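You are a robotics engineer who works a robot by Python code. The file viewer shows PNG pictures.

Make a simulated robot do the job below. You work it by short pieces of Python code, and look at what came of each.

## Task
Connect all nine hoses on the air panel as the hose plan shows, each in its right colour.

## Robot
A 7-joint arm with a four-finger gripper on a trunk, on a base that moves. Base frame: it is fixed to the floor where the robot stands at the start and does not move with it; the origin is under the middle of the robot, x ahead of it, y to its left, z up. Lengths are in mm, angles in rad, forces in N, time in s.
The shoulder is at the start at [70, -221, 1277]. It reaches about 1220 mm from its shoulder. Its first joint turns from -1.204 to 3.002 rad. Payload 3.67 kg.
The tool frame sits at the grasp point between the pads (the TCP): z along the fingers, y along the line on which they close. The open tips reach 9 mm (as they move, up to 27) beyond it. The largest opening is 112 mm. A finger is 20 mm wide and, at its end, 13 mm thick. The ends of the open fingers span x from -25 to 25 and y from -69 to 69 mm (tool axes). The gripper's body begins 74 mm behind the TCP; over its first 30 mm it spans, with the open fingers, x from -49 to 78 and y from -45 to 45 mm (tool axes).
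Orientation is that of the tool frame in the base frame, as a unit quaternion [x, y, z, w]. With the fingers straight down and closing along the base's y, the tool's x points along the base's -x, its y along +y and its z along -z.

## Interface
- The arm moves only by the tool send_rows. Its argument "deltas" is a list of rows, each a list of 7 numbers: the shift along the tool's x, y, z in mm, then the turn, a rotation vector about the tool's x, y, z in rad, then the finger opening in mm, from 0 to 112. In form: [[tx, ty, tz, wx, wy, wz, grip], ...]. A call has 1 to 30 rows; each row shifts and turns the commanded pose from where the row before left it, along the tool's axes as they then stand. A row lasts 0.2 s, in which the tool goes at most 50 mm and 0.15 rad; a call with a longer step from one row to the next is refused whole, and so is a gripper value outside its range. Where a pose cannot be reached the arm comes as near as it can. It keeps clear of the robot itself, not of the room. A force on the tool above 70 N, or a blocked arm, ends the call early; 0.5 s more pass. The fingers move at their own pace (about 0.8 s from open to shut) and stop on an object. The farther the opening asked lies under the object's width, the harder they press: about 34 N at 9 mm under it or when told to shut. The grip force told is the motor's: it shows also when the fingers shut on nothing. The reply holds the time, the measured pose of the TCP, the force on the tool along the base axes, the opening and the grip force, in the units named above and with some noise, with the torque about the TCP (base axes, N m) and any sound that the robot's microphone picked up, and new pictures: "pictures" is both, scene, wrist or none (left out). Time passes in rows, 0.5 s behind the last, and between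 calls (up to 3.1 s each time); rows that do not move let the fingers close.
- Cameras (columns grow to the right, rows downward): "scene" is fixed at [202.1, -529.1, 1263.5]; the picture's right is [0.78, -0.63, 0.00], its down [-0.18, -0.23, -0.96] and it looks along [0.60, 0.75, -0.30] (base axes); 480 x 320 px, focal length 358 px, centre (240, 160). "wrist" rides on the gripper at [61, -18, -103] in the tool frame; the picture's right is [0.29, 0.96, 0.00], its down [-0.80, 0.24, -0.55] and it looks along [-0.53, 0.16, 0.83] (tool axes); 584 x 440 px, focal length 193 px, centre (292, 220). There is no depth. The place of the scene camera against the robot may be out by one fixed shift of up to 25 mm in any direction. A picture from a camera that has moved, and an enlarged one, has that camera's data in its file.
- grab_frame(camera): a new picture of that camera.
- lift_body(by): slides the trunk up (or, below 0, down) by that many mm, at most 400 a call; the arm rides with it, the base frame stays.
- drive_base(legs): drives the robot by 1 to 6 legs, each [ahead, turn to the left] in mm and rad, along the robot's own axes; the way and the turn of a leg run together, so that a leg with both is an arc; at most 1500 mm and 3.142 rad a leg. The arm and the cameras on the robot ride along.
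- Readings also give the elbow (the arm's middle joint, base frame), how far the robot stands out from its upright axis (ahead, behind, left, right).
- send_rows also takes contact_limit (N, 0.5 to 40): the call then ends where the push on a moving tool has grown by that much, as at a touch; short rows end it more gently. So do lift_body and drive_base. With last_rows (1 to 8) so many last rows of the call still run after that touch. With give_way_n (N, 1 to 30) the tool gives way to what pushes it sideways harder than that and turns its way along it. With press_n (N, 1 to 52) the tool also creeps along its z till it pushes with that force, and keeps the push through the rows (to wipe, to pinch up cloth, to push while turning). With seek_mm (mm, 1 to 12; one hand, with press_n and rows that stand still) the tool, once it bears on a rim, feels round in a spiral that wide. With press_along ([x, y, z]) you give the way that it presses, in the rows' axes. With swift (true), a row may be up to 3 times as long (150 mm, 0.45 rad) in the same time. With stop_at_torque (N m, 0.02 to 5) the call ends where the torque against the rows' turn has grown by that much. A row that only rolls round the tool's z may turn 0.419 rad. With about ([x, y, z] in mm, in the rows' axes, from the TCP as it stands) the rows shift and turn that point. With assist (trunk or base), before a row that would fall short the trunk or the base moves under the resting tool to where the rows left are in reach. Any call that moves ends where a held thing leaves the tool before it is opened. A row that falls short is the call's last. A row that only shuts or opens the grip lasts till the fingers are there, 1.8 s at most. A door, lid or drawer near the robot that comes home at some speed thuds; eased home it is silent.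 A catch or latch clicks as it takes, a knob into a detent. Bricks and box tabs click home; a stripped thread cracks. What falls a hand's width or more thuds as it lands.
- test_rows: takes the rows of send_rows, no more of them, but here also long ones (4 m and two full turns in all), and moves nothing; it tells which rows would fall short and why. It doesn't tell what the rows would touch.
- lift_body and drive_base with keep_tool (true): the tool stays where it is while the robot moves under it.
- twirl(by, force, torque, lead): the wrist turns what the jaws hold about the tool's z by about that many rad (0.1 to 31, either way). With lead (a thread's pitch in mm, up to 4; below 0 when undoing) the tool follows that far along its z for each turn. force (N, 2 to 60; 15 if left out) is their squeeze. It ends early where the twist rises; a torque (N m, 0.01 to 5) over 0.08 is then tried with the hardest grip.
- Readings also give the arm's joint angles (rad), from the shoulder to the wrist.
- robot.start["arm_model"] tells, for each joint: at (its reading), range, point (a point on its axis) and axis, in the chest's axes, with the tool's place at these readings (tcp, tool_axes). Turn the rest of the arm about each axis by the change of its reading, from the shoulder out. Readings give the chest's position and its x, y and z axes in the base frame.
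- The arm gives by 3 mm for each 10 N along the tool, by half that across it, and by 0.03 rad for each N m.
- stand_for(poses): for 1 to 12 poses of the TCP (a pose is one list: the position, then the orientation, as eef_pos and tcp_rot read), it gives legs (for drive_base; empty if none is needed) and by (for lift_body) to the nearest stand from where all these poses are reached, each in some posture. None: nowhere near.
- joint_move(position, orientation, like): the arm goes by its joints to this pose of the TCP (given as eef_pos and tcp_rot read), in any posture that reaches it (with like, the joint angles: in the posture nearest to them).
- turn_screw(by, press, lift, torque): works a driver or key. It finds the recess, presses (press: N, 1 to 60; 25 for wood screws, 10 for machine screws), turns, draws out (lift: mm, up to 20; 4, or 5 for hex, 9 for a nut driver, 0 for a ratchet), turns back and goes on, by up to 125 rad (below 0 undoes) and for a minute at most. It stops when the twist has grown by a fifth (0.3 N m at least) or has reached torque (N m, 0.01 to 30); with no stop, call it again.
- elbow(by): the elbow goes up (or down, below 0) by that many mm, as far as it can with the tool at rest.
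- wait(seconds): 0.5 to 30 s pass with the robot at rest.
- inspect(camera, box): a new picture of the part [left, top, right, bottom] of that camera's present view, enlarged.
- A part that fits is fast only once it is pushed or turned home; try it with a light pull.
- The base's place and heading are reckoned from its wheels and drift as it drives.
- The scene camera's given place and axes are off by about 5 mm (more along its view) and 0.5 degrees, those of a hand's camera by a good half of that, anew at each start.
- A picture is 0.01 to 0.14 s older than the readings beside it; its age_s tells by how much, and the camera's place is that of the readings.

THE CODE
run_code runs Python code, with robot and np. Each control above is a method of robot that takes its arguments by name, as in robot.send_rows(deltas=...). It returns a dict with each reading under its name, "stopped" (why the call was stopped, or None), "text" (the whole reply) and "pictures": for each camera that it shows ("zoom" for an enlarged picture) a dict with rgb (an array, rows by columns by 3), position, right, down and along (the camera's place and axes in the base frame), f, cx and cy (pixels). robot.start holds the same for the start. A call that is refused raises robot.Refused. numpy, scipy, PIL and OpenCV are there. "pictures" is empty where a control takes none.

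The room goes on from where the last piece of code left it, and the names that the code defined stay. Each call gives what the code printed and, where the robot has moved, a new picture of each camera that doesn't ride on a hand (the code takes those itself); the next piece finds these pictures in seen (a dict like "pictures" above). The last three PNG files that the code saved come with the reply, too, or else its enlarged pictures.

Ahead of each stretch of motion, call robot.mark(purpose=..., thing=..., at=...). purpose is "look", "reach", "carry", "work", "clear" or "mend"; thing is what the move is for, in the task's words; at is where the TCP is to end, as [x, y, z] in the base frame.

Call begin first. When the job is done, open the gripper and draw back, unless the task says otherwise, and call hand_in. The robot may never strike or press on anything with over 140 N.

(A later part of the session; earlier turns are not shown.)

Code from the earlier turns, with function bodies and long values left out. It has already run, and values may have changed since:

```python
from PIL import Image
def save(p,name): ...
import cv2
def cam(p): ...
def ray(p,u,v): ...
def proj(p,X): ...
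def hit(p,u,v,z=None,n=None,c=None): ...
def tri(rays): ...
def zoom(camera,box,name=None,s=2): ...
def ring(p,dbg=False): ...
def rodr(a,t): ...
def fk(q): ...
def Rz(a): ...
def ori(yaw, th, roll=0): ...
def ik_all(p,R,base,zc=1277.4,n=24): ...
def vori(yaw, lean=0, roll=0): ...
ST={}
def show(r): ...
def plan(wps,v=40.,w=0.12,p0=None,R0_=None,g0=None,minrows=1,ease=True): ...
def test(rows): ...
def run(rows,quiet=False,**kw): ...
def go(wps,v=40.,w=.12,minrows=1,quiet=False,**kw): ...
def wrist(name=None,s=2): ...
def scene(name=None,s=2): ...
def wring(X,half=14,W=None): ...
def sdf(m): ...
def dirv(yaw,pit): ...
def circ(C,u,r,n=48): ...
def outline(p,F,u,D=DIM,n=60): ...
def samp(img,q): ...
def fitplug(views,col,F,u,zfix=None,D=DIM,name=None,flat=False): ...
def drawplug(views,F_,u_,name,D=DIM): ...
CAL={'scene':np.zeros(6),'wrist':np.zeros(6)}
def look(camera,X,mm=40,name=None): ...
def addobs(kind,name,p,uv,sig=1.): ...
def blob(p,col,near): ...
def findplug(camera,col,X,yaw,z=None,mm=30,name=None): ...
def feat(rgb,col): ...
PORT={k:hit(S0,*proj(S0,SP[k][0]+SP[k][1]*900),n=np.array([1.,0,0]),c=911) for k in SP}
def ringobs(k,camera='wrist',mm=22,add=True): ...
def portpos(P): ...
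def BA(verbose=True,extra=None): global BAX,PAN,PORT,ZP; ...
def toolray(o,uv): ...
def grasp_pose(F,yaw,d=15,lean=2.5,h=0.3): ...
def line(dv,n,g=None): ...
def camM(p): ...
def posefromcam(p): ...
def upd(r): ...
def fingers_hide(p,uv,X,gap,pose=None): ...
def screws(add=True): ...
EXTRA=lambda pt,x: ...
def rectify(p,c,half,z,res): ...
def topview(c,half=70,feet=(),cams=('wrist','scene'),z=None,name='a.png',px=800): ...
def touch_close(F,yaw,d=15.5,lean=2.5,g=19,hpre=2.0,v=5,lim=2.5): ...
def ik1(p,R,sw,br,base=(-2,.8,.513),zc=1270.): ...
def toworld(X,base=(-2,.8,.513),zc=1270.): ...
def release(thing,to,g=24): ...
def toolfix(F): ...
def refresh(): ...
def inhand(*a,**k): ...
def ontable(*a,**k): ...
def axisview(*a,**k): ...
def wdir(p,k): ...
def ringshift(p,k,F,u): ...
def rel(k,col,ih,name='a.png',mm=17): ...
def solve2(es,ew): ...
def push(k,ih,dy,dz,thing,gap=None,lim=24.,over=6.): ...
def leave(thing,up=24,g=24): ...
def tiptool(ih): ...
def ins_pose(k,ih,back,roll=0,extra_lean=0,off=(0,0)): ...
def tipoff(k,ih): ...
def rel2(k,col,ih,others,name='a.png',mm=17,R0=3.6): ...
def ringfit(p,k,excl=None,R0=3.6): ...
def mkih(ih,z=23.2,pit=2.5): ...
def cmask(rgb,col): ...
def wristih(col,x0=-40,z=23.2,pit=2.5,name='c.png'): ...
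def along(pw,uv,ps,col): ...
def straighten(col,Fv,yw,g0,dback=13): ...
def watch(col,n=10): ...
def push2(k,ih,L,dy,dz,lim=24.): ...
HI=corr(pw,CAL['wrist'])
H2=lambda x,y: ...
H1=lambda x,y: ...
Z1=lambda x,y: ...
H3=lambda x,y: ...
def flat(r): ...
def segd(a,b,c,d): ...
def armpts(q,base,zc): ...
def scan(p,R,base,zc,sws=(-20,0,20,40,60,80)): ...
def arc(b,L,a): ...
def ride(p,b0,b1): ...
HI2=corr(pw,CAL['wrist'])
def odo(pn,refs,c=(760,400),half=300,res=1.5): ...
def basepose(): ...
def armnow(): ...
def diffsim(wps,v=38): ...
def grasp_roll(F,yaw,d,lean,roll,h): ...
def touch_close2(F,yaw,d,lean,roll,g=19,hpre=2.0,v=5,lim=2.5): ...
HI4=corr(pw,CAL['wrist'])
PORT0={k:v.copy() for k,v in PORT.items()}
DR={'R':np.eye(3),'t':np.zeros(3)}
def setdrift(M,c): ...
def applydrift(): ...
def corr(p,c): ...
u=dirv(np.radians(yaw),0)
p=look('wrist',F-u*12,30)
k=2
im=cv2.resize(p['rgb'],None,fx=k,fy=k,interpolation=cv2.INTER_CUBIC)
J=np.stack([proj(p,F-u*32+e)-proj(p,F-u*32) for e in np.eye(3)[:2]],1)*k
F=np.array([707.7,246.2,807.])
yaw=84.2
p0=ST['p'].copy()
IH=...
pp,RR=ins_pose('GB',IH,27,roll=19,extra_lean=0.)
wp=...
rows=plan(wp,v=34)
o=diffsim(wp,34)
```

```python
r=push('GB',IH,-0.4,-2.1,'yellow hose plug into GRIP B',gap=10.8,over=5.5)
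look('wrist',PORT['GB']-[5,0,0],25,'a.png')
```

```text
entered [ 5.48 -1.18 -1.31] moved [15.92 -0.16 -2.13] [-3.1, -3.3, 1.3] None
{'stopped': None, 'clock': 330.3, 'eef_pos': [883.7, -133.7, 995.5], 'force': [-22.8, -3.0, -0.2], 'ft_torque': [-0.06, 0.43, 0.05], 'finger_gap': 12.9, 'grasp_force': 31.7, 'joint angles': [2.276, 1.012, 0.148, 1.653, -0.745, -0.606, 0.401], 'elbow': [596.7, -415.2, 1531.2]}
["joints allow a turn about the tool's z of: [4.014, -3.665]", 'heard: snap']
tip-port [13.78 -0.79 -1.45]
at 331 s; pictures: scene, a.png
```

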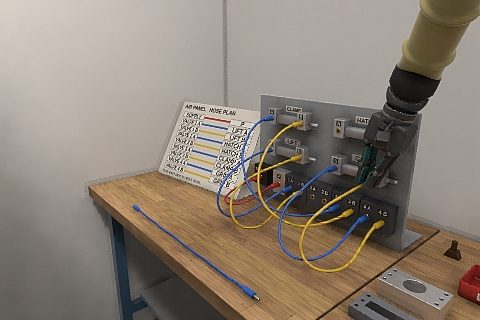

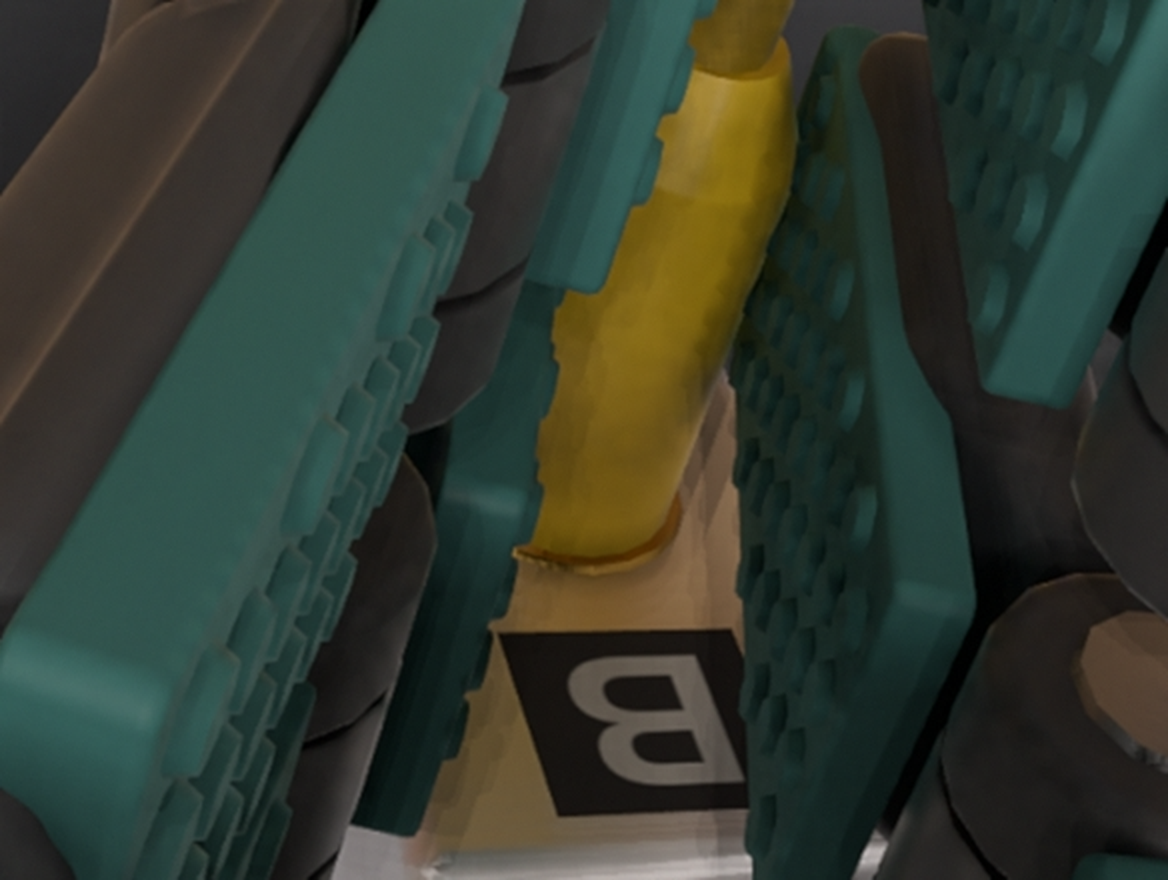

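```python
w0=leave('yellow hose at GRIP B')
b=basepose();L,al=290,.44;b1=arc(b,L,al);tgt=np.array([1068,445,1205.]);pre=ride(tgt,b1,b);print(b1,pre)
wp=[w0,((850,-148,1065),vori(8,2.5,14),28),((852,-145,1150),vori(35,1,4),30),(pre,vori(90-np.degrees(al),0,-5),32)]
test(plan(wp,v=36));o=diffsim(wp)
robot.mark(purpose='reach',thing='last yellow hose behind the hose plan, for 2B - HATCH B',at=[1108,444,830])
r=go(wp,v=36,quiet=True);print(ST['p'],r['stopped'])
if not r['stopped'] and ST['p'][2]>1195:
    r=upd(robot.drive_base(legs=[[L,al]]));print(r['text'])
pw=wrist('w.png',2);HI5=corr(pw,CAL['wrist']);scene('s.png');armnow()
```

```text
(np.float64(211.6441692580526), np.float64(199.49439990242908), 0.962) [ 878.96 -137.53 1205.  ]
every row is in reach
end q [ 2.65  0.87  0.09  1.77 -1.08 -1.01 -0.31] min forearm clearance 133 min joint margin 0.32 q6 range [-1.01 -0.59]
[ 876.08 -136.45 1206.09] None
clock: 337.7
eef_pos: [1055.9, 430.1, 1206.9]
tcp_rot: [-0.704, 0.709, -0.033, 0.027]
force: [0.5, -0.3, 0.2]
ft_torque: [0.02, 0.03, 0.0]
finger_gap: 31.6
grasp_force: 0.0
joint angles: [2.648, 0.876, 0.098, 1.77, -1.087, -1.016, -0.302]
elbow: [856.5, 47.3, 1655.1]
trunk travel left (down, up): [-824.0, 16.0]
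robot x, y, heading: [203.2, 189.2, 0.965]
stands out: [740.0, 280.0, 300.0, 711.0]
chest position: [202.0, 186.6, 1376.4]
chest axes: [[0.5718, 0.8204, 0.0005], [-0.8204, 0.5718, 0.0008], [0.0004, -0.0009, 1.0]]
swivel 46 wrist [1036.  438. 1428.] forearm axis to plan top 369, panel top 341
at 338 s; pictures: scene, w.png, s.png
```

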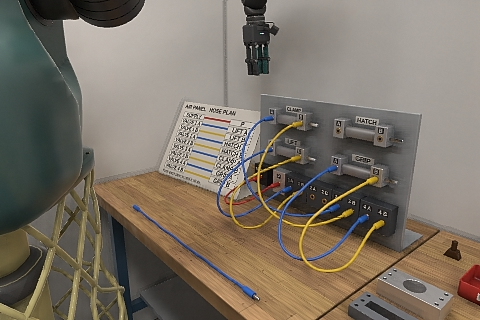

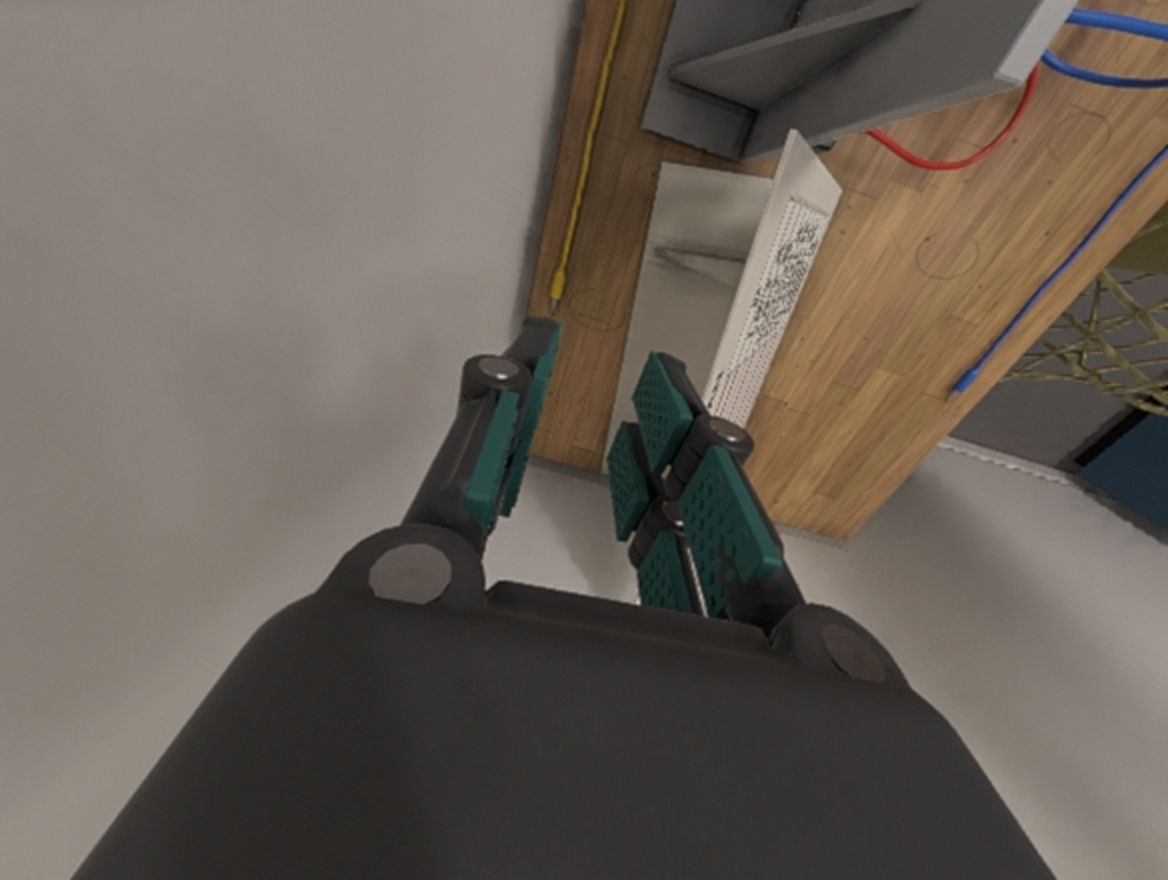

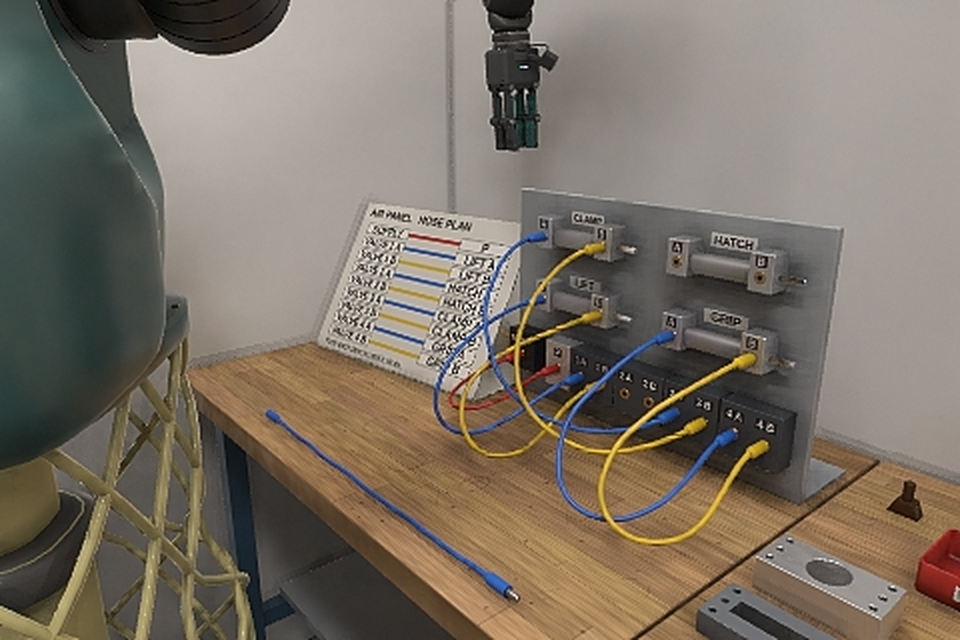

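```python
F,yaw=ontable('yellow',hit(HI5,556/2,298/2,807),91,name='a.png')
pe=look('wrist',[F[0]+25,F[1]-30,800],45,'b.png')
for uv in[(585,2),(556,170),(530,310)]: print('edge',hit(HI5,uv[0]/2,uv[1]/2,800.6))
print('plan top R',hit(HI5,792/2,130/2,1061))
gp,gR=grasp_roll(F+[-3.5,0,0],yaw,13,0.5,-7,0);hov=gp-gR[:,2]*30
wp=[(gp-gR[:,2]*230+[-4,0,0],gR,28),(hov,gR,26)];print(gp,hov)
test(plan(wp,v=32));o=diffsim(wp)
```

```text
plug [1112.1   490.38  807.  ] yaw 91.3 pitch 0.0 q 1.0 [113] tool [-59.92 -22.63 402.59]
edge [1149.97  231.8   800.6 ]
edge [1144.65  362.11  800.6 ]
edge [1140.65  517.75  800.6 ]
plan top R [ 995.52  316.06 1061.  ]
[1106.64  452.12  830.22] [1102.99  451.78  859.99]
every row is in reach
end q [ 1.91  0.81  0.26  1.48 -1.21 -0.55 -0.27] min forearm clearance 98 min joint margin 0.35 q6 range [-0.99 -0.55]
at 338 s; pictures: scene, a.png, b.png
```

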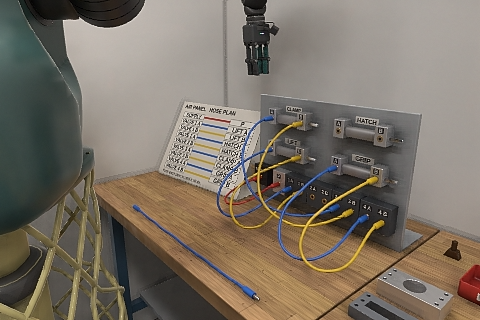

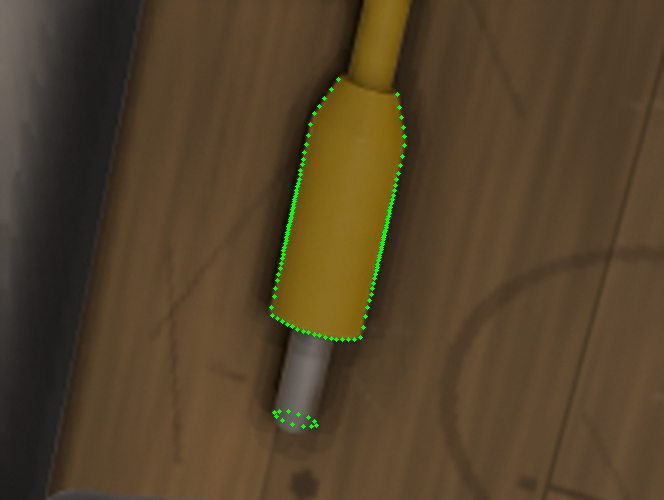

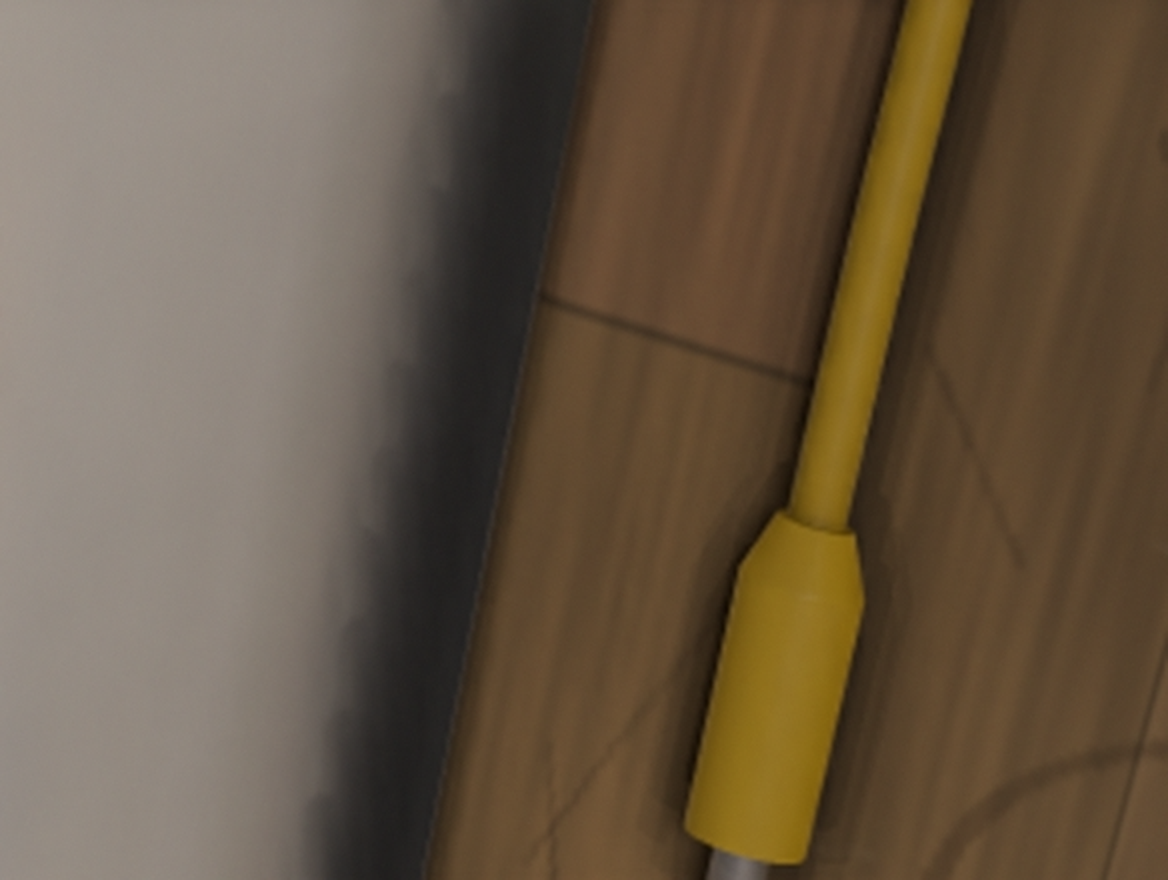

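```python
r=go(wp,v=32);armnow()
F,yaw=ontable('yellow',F,yaw,name='a.png');pw=corr(wrist('w.png'),CAL['wrist'])
print('hand side x: knuckle',(ST['p']+ST['R']@[0,-36.5,-20])[0],'body',(ST['p']+ST['R']@[0,-42,-74])[0])
```

```text
{'stopped': None, 'clock': 340.9, 'eef_pos': [1103.6, 449.4, 856.5], 'force': [-0.6, -0.3, 0.3], 'ft_torque': [-0.03, 0.01, 0.01], 'finger_gap': 26.9, 'grasp_force': 0.0, 'joint angles': [1.913, 0.801, 0.243, 1.478, -1.194, -0.543, -0.264], 'elbow': [929.9, 203.0, 1466.4]}
["joints allow a turn about the tool's z of: [4.887, -2.793]"]
pos err [ 0.15 -0.48 -3.69] rot err [-0.19 -0.15 -0.2 ]
swivel 30 wrist [1076.  452. 1077.] forearm axis to plan top 96, panel top 136
plug [1111.42  490.37  807.  ] yaw 91.3 pitch 0.0 q 1.0 [60] tool [-38.63  -2.87  50.26]
hand side x: knuckle 1136.8664036255927 body 1135.6147777728722
at 341 s; pictures: scene, a.png, w.png
```

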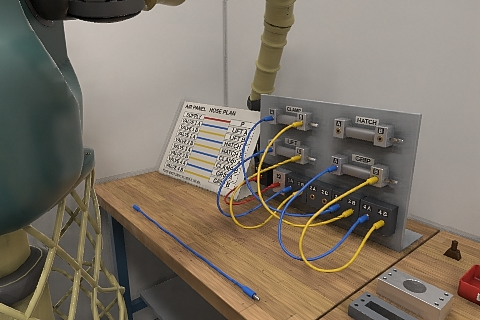

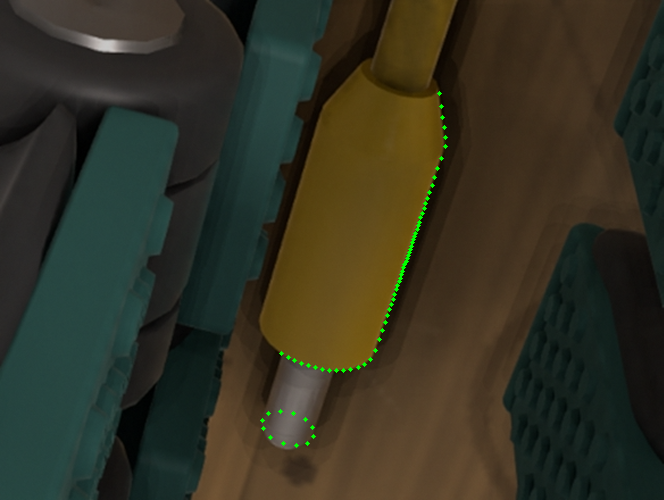

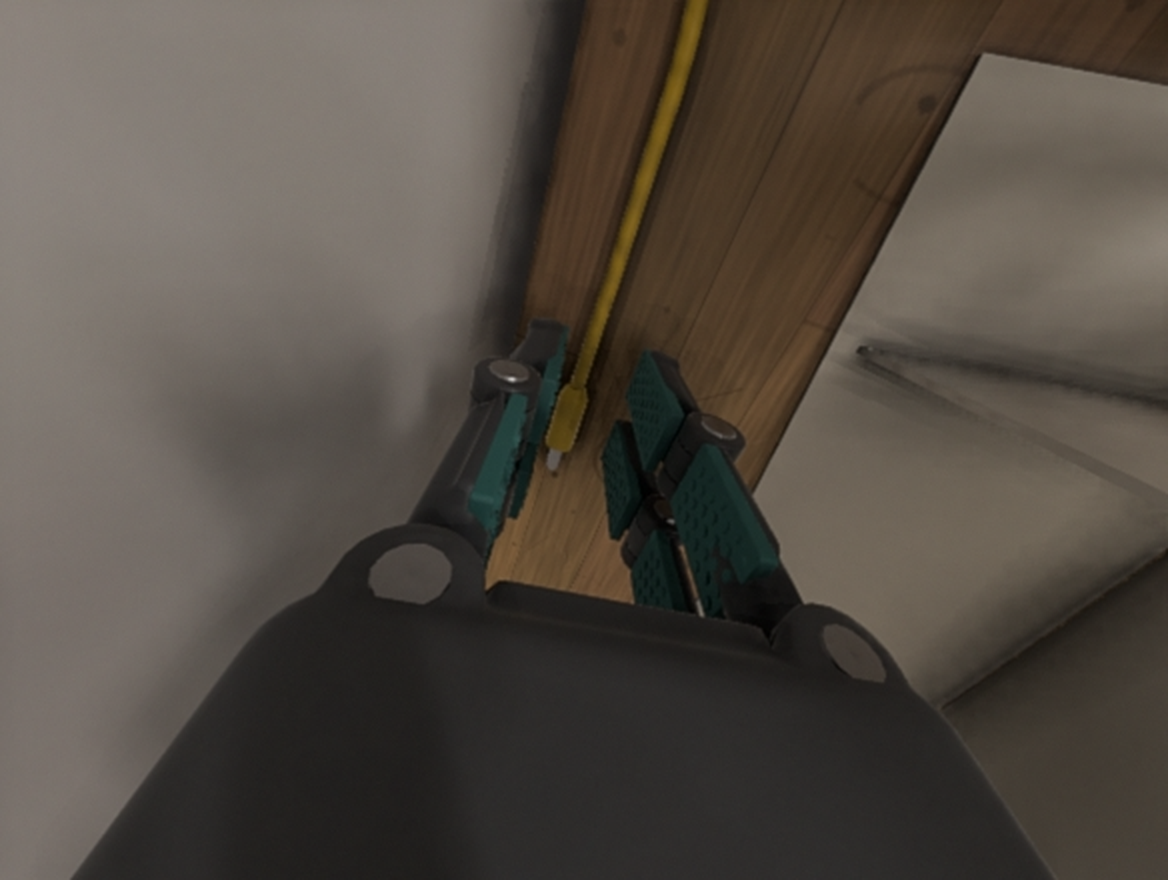

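```python
r=touch_close2(toolfix(F)+[-1.0,0,0],yaw,13.,0.8,-6.5,g=23.5,hpre=2.5)
tt=ST['R'].T@(F-ST['p']);print('plug in tool by table',tt)
IH=wristih('yellow',pit=0.8,z=tt[2])
```

```text
{'stopped': "stopped in row 13: the force on the tool changed by as much as was asked; the commanded pose now lies on the row's line, as far along as the tool got", 'clock': 344.2, 'eef_pos': [1108.8, 449.5, 829.5], 'force': [-0.2, 0.3, 0.0], 'ft_torque': [0.03, -0.01, 0.02], 'finger_gap': 12.9, 'grasp_force': 31.7, 'joint angles': [1.833, 0.817, 0.304, 1.419, -1.169, -0.541, -0.321], 'elbow': [932.6, 201.3, 1439.2]}
["joints allow a turn about the tool's z of: [4.887, -2.793]", "stopped in row 13: the force on the tool changed by as much as was asked; the commanded pose now lies on the row's line, as far along as the tool got"]
vs plan [ 1.28  0.05 -0.67]
plug in tool by table [-37.91  -0.85  23.25]
in hand [-37.63  -1.04]
at 344 s; pictures: scene, c.png
```

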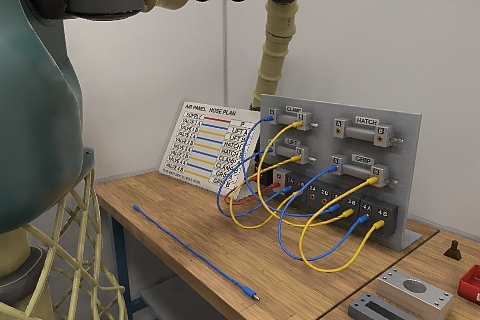

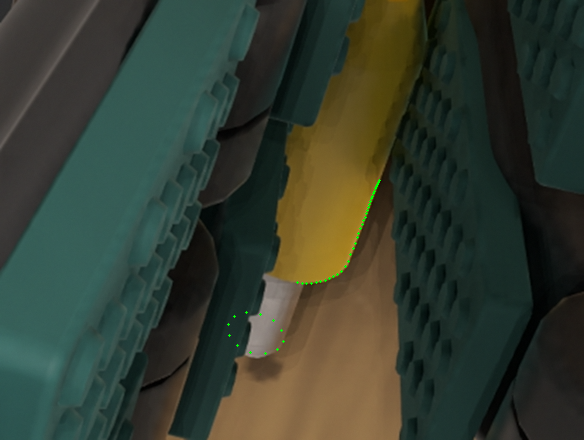

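```python
IH=np.array([-37.8,23.3,0.8,-0.75,0,0,0]);p0=ST['p'].copy();ST['g']=2.
wp=[(p0-ST['R'][:,2]*40+[-1,0,0],None,None),((1080,450,1100),vori(90,1,-6),None),((1075,490,1380),vori(82,6,-5),None),((1068,545,1600),vori(70,12,-6),None),((1045,565,1705),vori(55,16,-4),None)]
rows=plan(wp,v=36);print(len(rows));test(rows);o=diffsim(wp)
if min(x[2] for x in o)>.08 and min(x[1] for x in o)>85:
    robot.mark(purpose='carry',thing='yellow hose for 2B - HATCH B',at=[1045,565,1705])
    r=go(wp,v=36);scene('s.png');pw=wrist('w.png')
```

```text
27
every row is in reach
end q [ 2.78  0.51  0.35  1.12 -0.68 -1.5   0.04] min forearm clearance 98 min joint margin 0.19 q6 range [-1.5  -0.55]
{'stopped': None, 'clock': 350.6, 'eef_pos': [1039.3, 564.6, 1706.7], 'force': [-0.4, 0.4, 0.8], 'ft_torque': [-0.01, -0.03, 0.03], 'finger_gap': 12.6, 'grasp_force': 31.7, 'joint angles': [2.786, 0.508, 0.347, 1.129, -0.681, -1.494, 0.044], 'elbow': [732.4, 134.7, 1796.1]}
["joints allow a turn about the tool's z of: [3.84, -3.142]"]
pos err [-3.55  1.46  0.61] rot err [-0.27 -0.16  0.02]
at 351 s; pictures: scene, s.png, w.png
```

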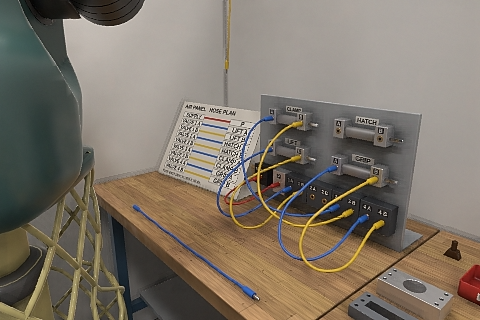

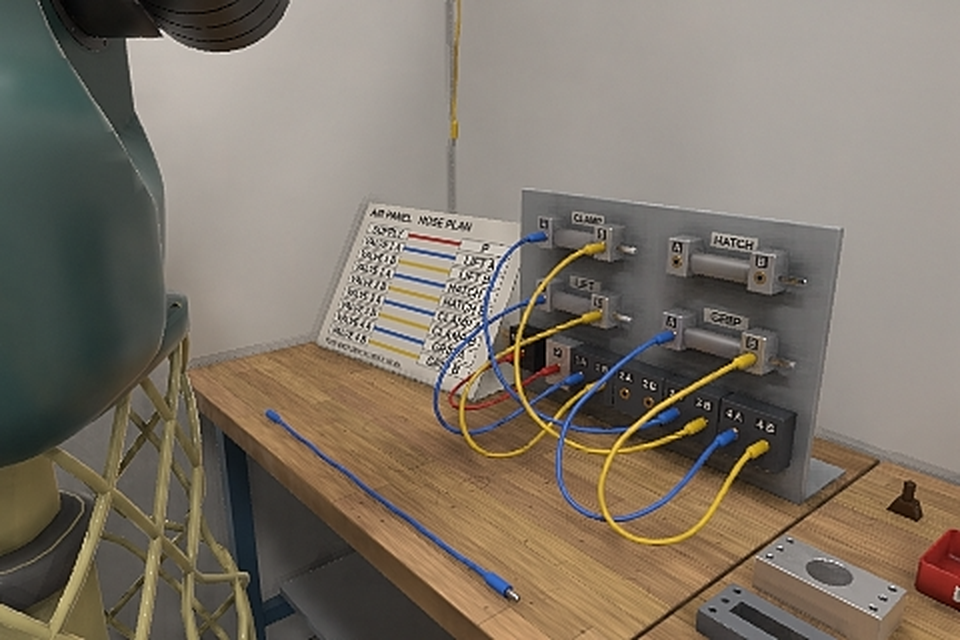

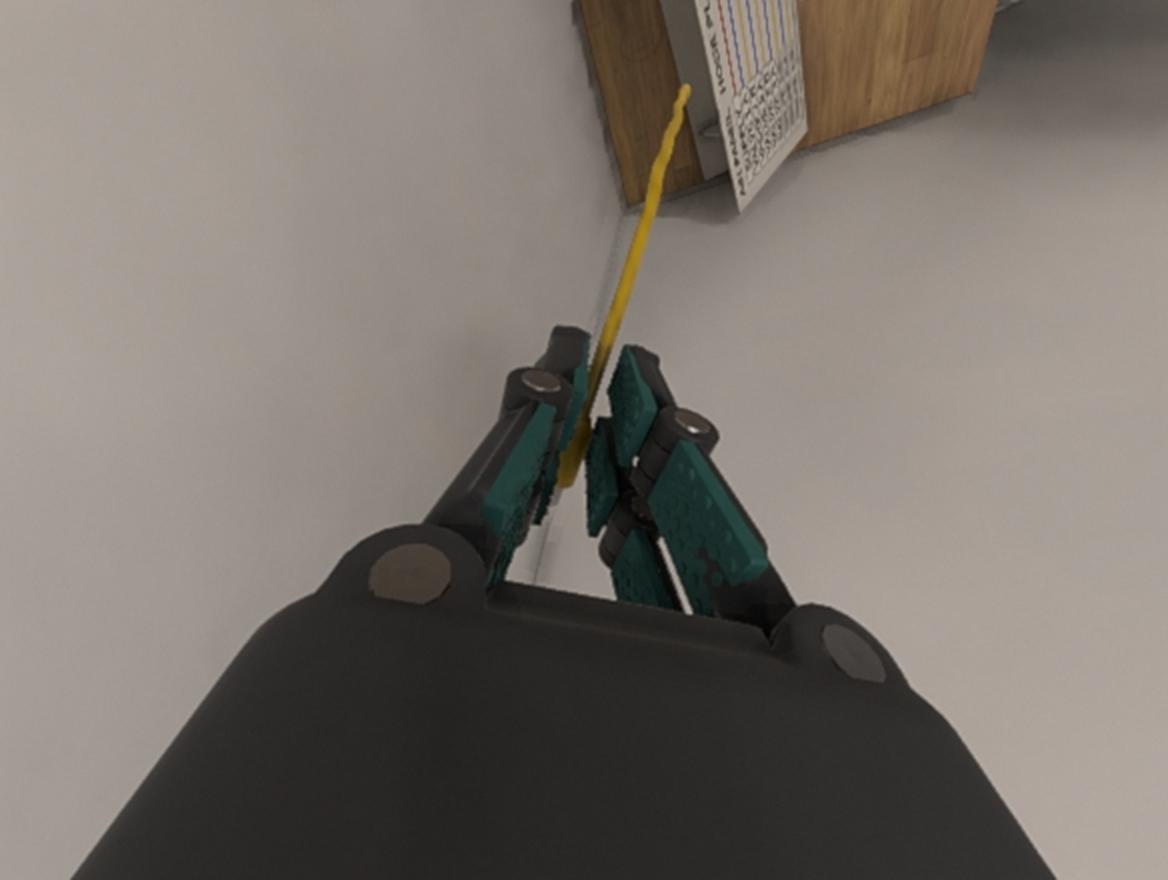

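```python
robot.mark(purpose='carry',thing='yellow hose for 2B - HATCH B',at=[688,180,1365])
r=upd(robot.drive_base(legs=[[-280,-0.445]]));print(r['stopped'],basepose(),ST['p'])
wp=[((800,110,1675),vori(15,14,-2),None),((705,178,1560),vori(0,10),None),((688,180,1365),vori(-15,4),None)]
test(plan(wp,v=34));o=diffsim(wp)
if min(x[2] for x in o)>0.02:
    r=go(wp,v=34);scene('s.png');pw=wrist('w.png');HI6=corr(pw,CAL['wrist']);M=odo(HI6,[HI,HI2],c=(700,400),half=250);M4=odo(HI6,[HI4],c=(700,100),half=330)
```

```text
None (-3.6, -2.1, 0.523) [ 916.31  -11.71 1704.76]
every row is in reach
end q [ 2.77  0.19  0.24  1.9  -0.41 -0.91  1.19] min forearm clearance 544 min joint margin 0.05 q6 range [-1.49 -0.91]
{'stopped': None, 'clock': 358.7, 'eef_pos': [688.0, 173.1, 1364.1], 'force': [0.0, -0.1, 0.4], 'ft_torque': [-0.04, 0.0, 0.0], 'finger_gap': 13.1, 'grasp_force': 31.5, 'joint angles': [2.777, 0.185, 0.227, 1.904, -0.396, -0.906, 1.176], 'elbow': [398.0, -125.9, 1841.5]}
["joints allow a turn about the tool's z of: [1.92, -4.712]"]
pos err [ 0.73 -6.19 -0.17] rot err [-0.04 -0.26  0.09]
true-reported at (700, 400) [ 4.5 -7.6] turn deg -0.73 scale 1.0008 278 396
true-reported at (700, 100) [-0.5 -4.1] turn deg -0.48 scale 0.9978 203 255
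at 359 s; pictures: scene, s.png, w.png
```

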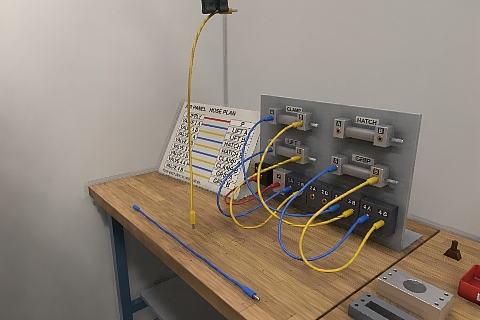

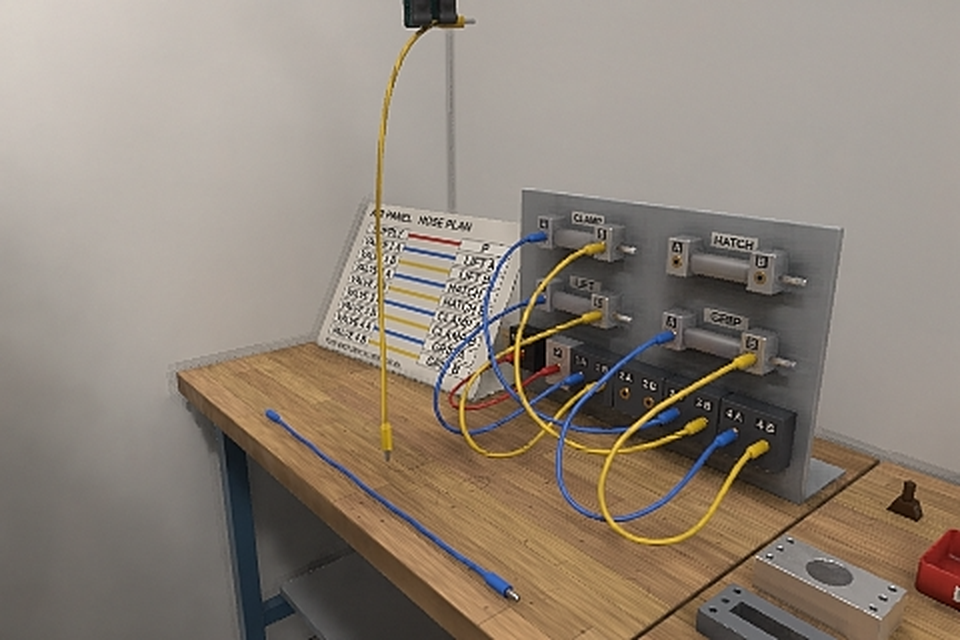

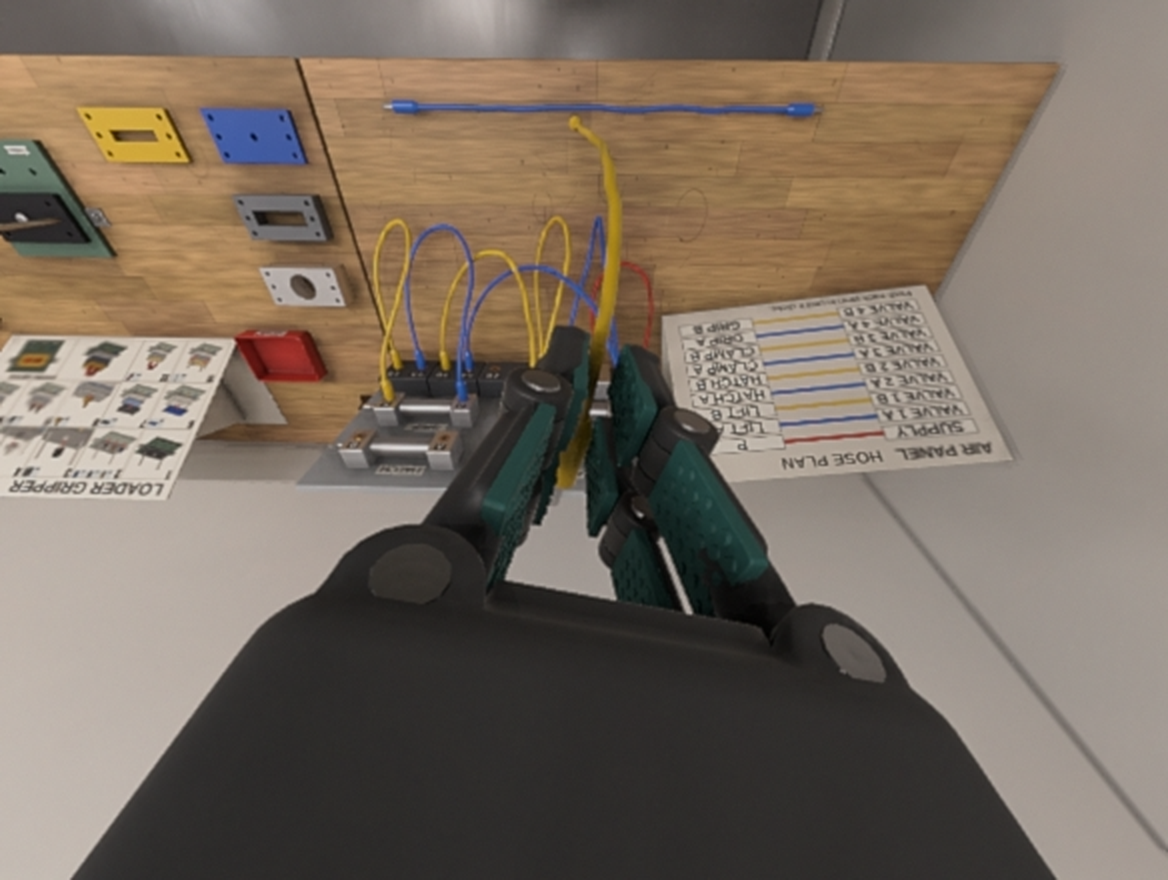

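```python
setdrift(M,(700,400));DR['t']=DR['t']+np.array([.5,.9,0]);applydrift();print(PORT['HB']-PORT0['HB'],PAN[3])
refresh();Ft=ST['p']+ST['R']@np.array([IH[0],IH[3],IH[1]])
look('scene',Ft-[15,0,0],35,'a.png')
pp,RR=ins_pose('HB',IH,28,roll=-10,extra_lean=0.);print(pp)
wp=[((686,155,1320),vori(-25,3),None),((668,30,1225),vori(-45,0,-7),None),((690,-95,1150),vori(-30,-5,-11),None),((780,-125,1110),vori(-5,-3,-10),None),(pp+[-22,-1,2],RR,None),(pp,RR,None)]
rows=plan(wp,v=30);print(len(rows));test(rows);o=diffsim(wp,30);scene('s.png')
```

```text
[ 2.6  11.34  0.  ] 22.981570638920182
[ 858.67 -117.13 1092.56]
20
every row is in reach
end q [ 2.4   0.52 -0.1   1.76 -0.79 -0.71  0.71] min forearm clearance 215 min joint margin 0.20 q6 range [-0.88 -0.69]
at 363 s; pictures: scene, a.png, s.png
```

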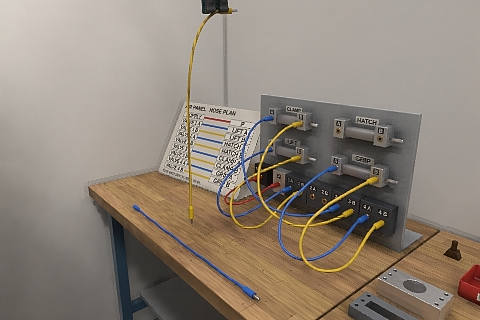

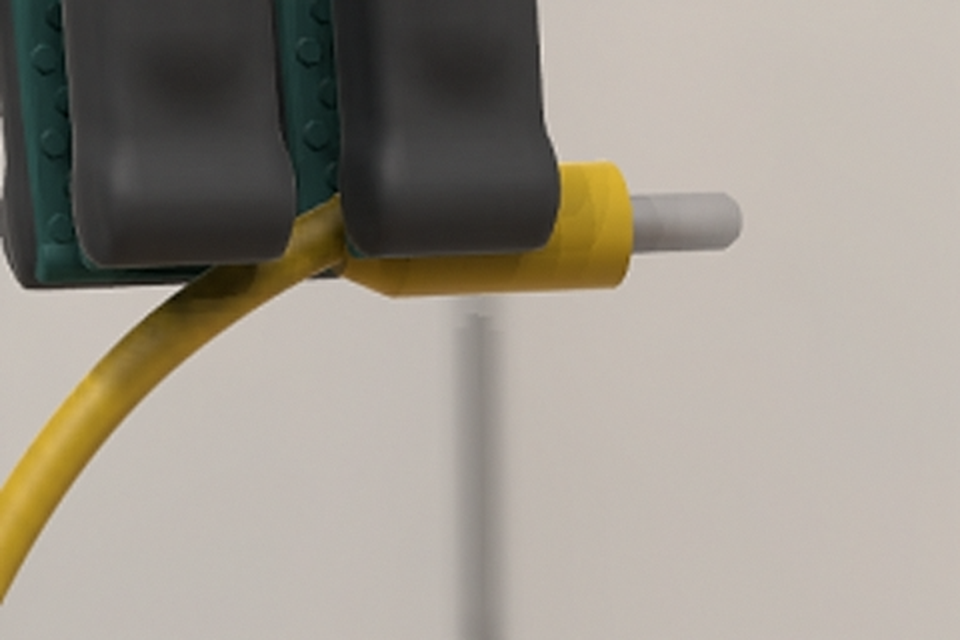

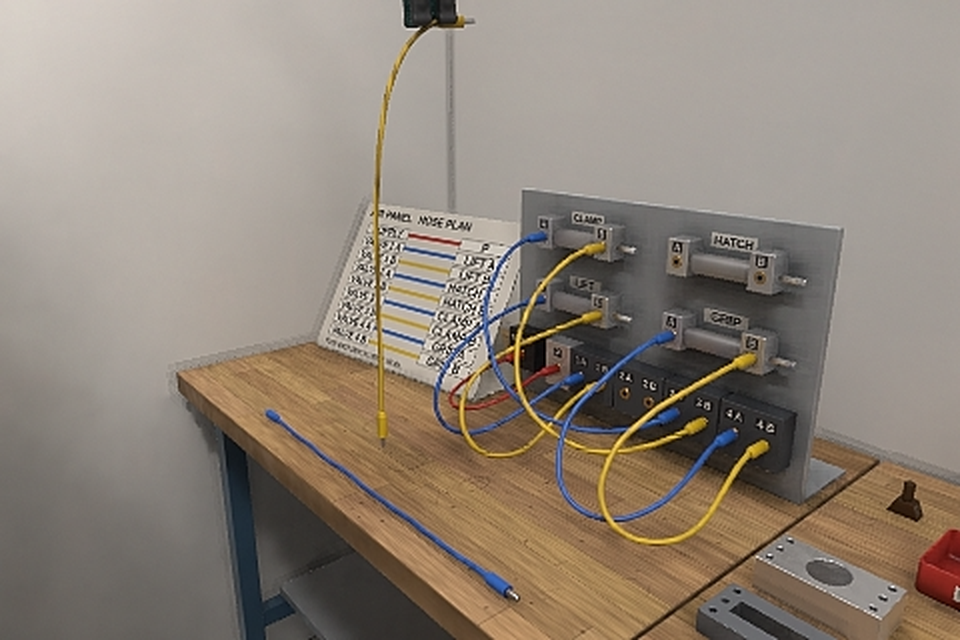

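```python
IH[2]=0.5;pp,RR=ins_pose('HB',IH,28,roll=-10,extra_lean=0.)
wp=wp[:4]+[(pp+[-22,-1,2],RR,None),(pp,RR,None)]
robot.mark(purpose='carry',thing='yellow hose plug to HATCH B',at=pp.round().tolist())
r=go(wp,v=30);scene('s.png');wrist('w.png')
e=rel2('HB','yellow',IH,['HA','2A','2B'],R0=7)
```

```text
{'stopped': None, 'clock': 367.4, 'eef_pos': [859.2, -116.6, 1090.4], 'force': [0.2, -0.1, -0.1], 'ft_torque': [-0.01, 0.02, 0.01], 'finger_gap': 13.1, 'grasp_force': 31.8, 'joint angles': [2.391, 0.522, -0.093, 1.749, -0.777, -0.721, 0.702], 'elbow': [586.4, -216.8, 1682.0]}
["joints allow a turn about the tool's z of: [3.665, -4.014]"]
pos err [ 0.79  1.42 -1.5 ] rot err [ 0.04  0.19 -0.12]
 ring HB [1.5  3.95] 5.2 
 ring HA [5.5 4.8] 0.0 not used
 ring 2A [1.05 0.55] 10.2 
 ring 2B [1.15 0.4 ] 12.5 
 panel shift [-0.16  0.91  1.55] sd [0.19 0.18 0.37] res 10.7
  scene px/mm 14.2 predicted off -2.64
  wrist px/mm 18.2 predicted off 0.70
stem off [-12.01   0.33  -3.2 ] model [-12.43   0.66  -2.11]
at 369 s; pictures: scene, s.png, w.png, a.png
```

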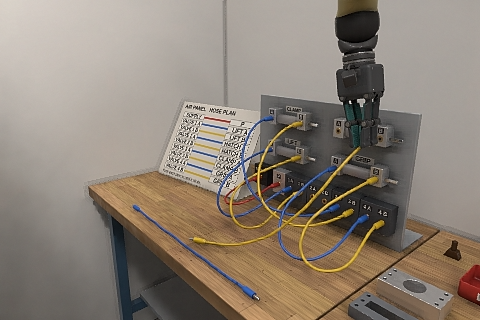

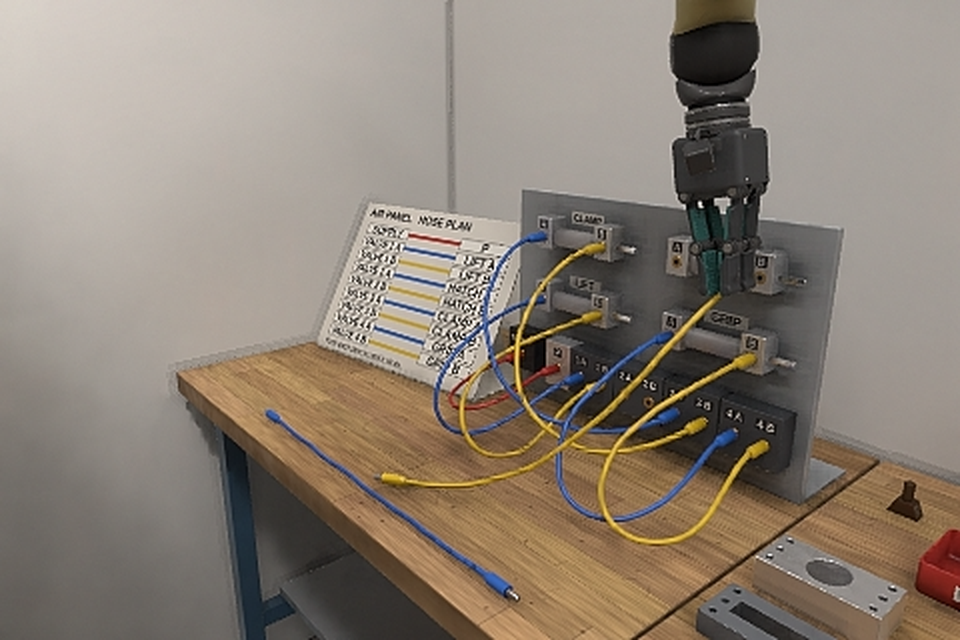

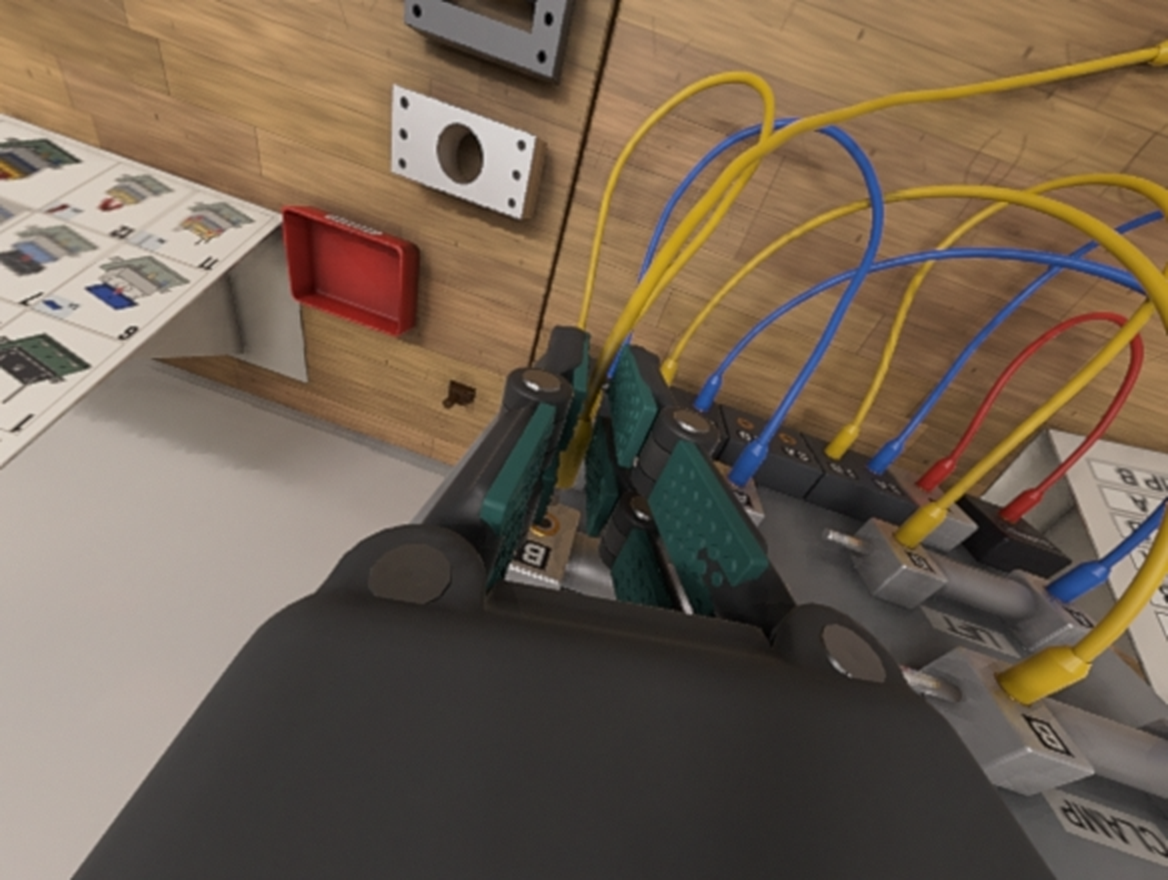

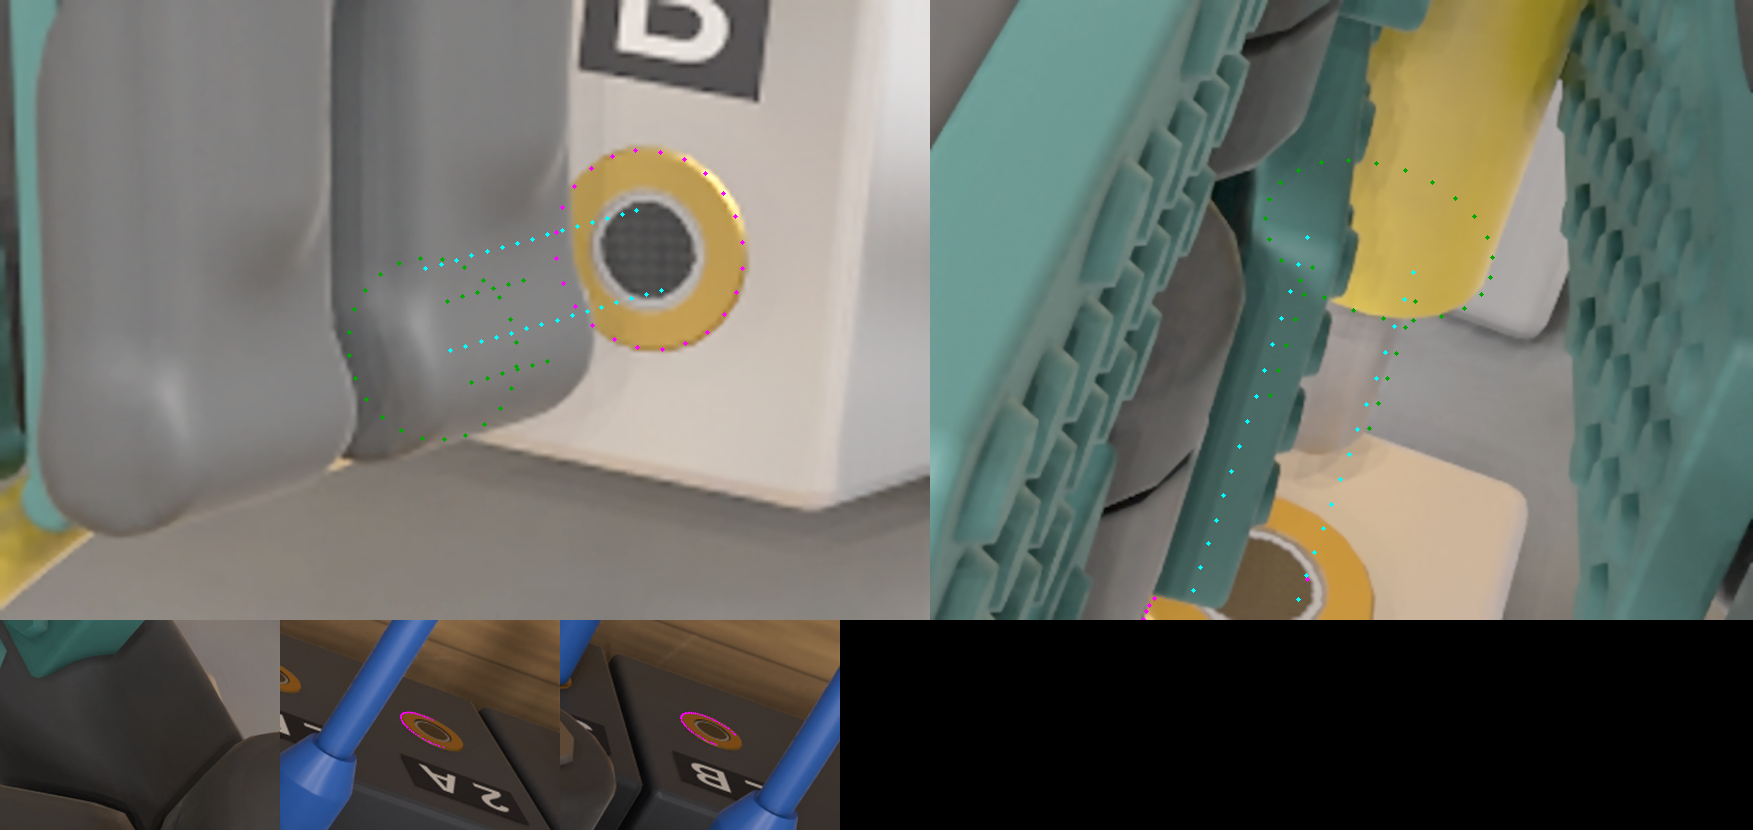

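```python
e=rel2('HB','yellow',IH,['2A','2B'],mm=25,R0=3.6)
```

```text
ring HB [1.6 0. ] 12.2 
 ring 2A [1.1 0.5] 11.8 
 ring 2B [1.15 0.4 ] 12.5 
 panel shift [ 0.29  1.57 -0.85] sd [0.16 0.12 0.25] res 1.0
  scene px/mm 12.2 predicted off -0.73
  wrist px/mm 12.6 predicted off -0.02
stem off [-12.54  -0.33  -0.79] model [-12.47   0.66  -2.1 ]
at 369 s; pictures: a.png
```

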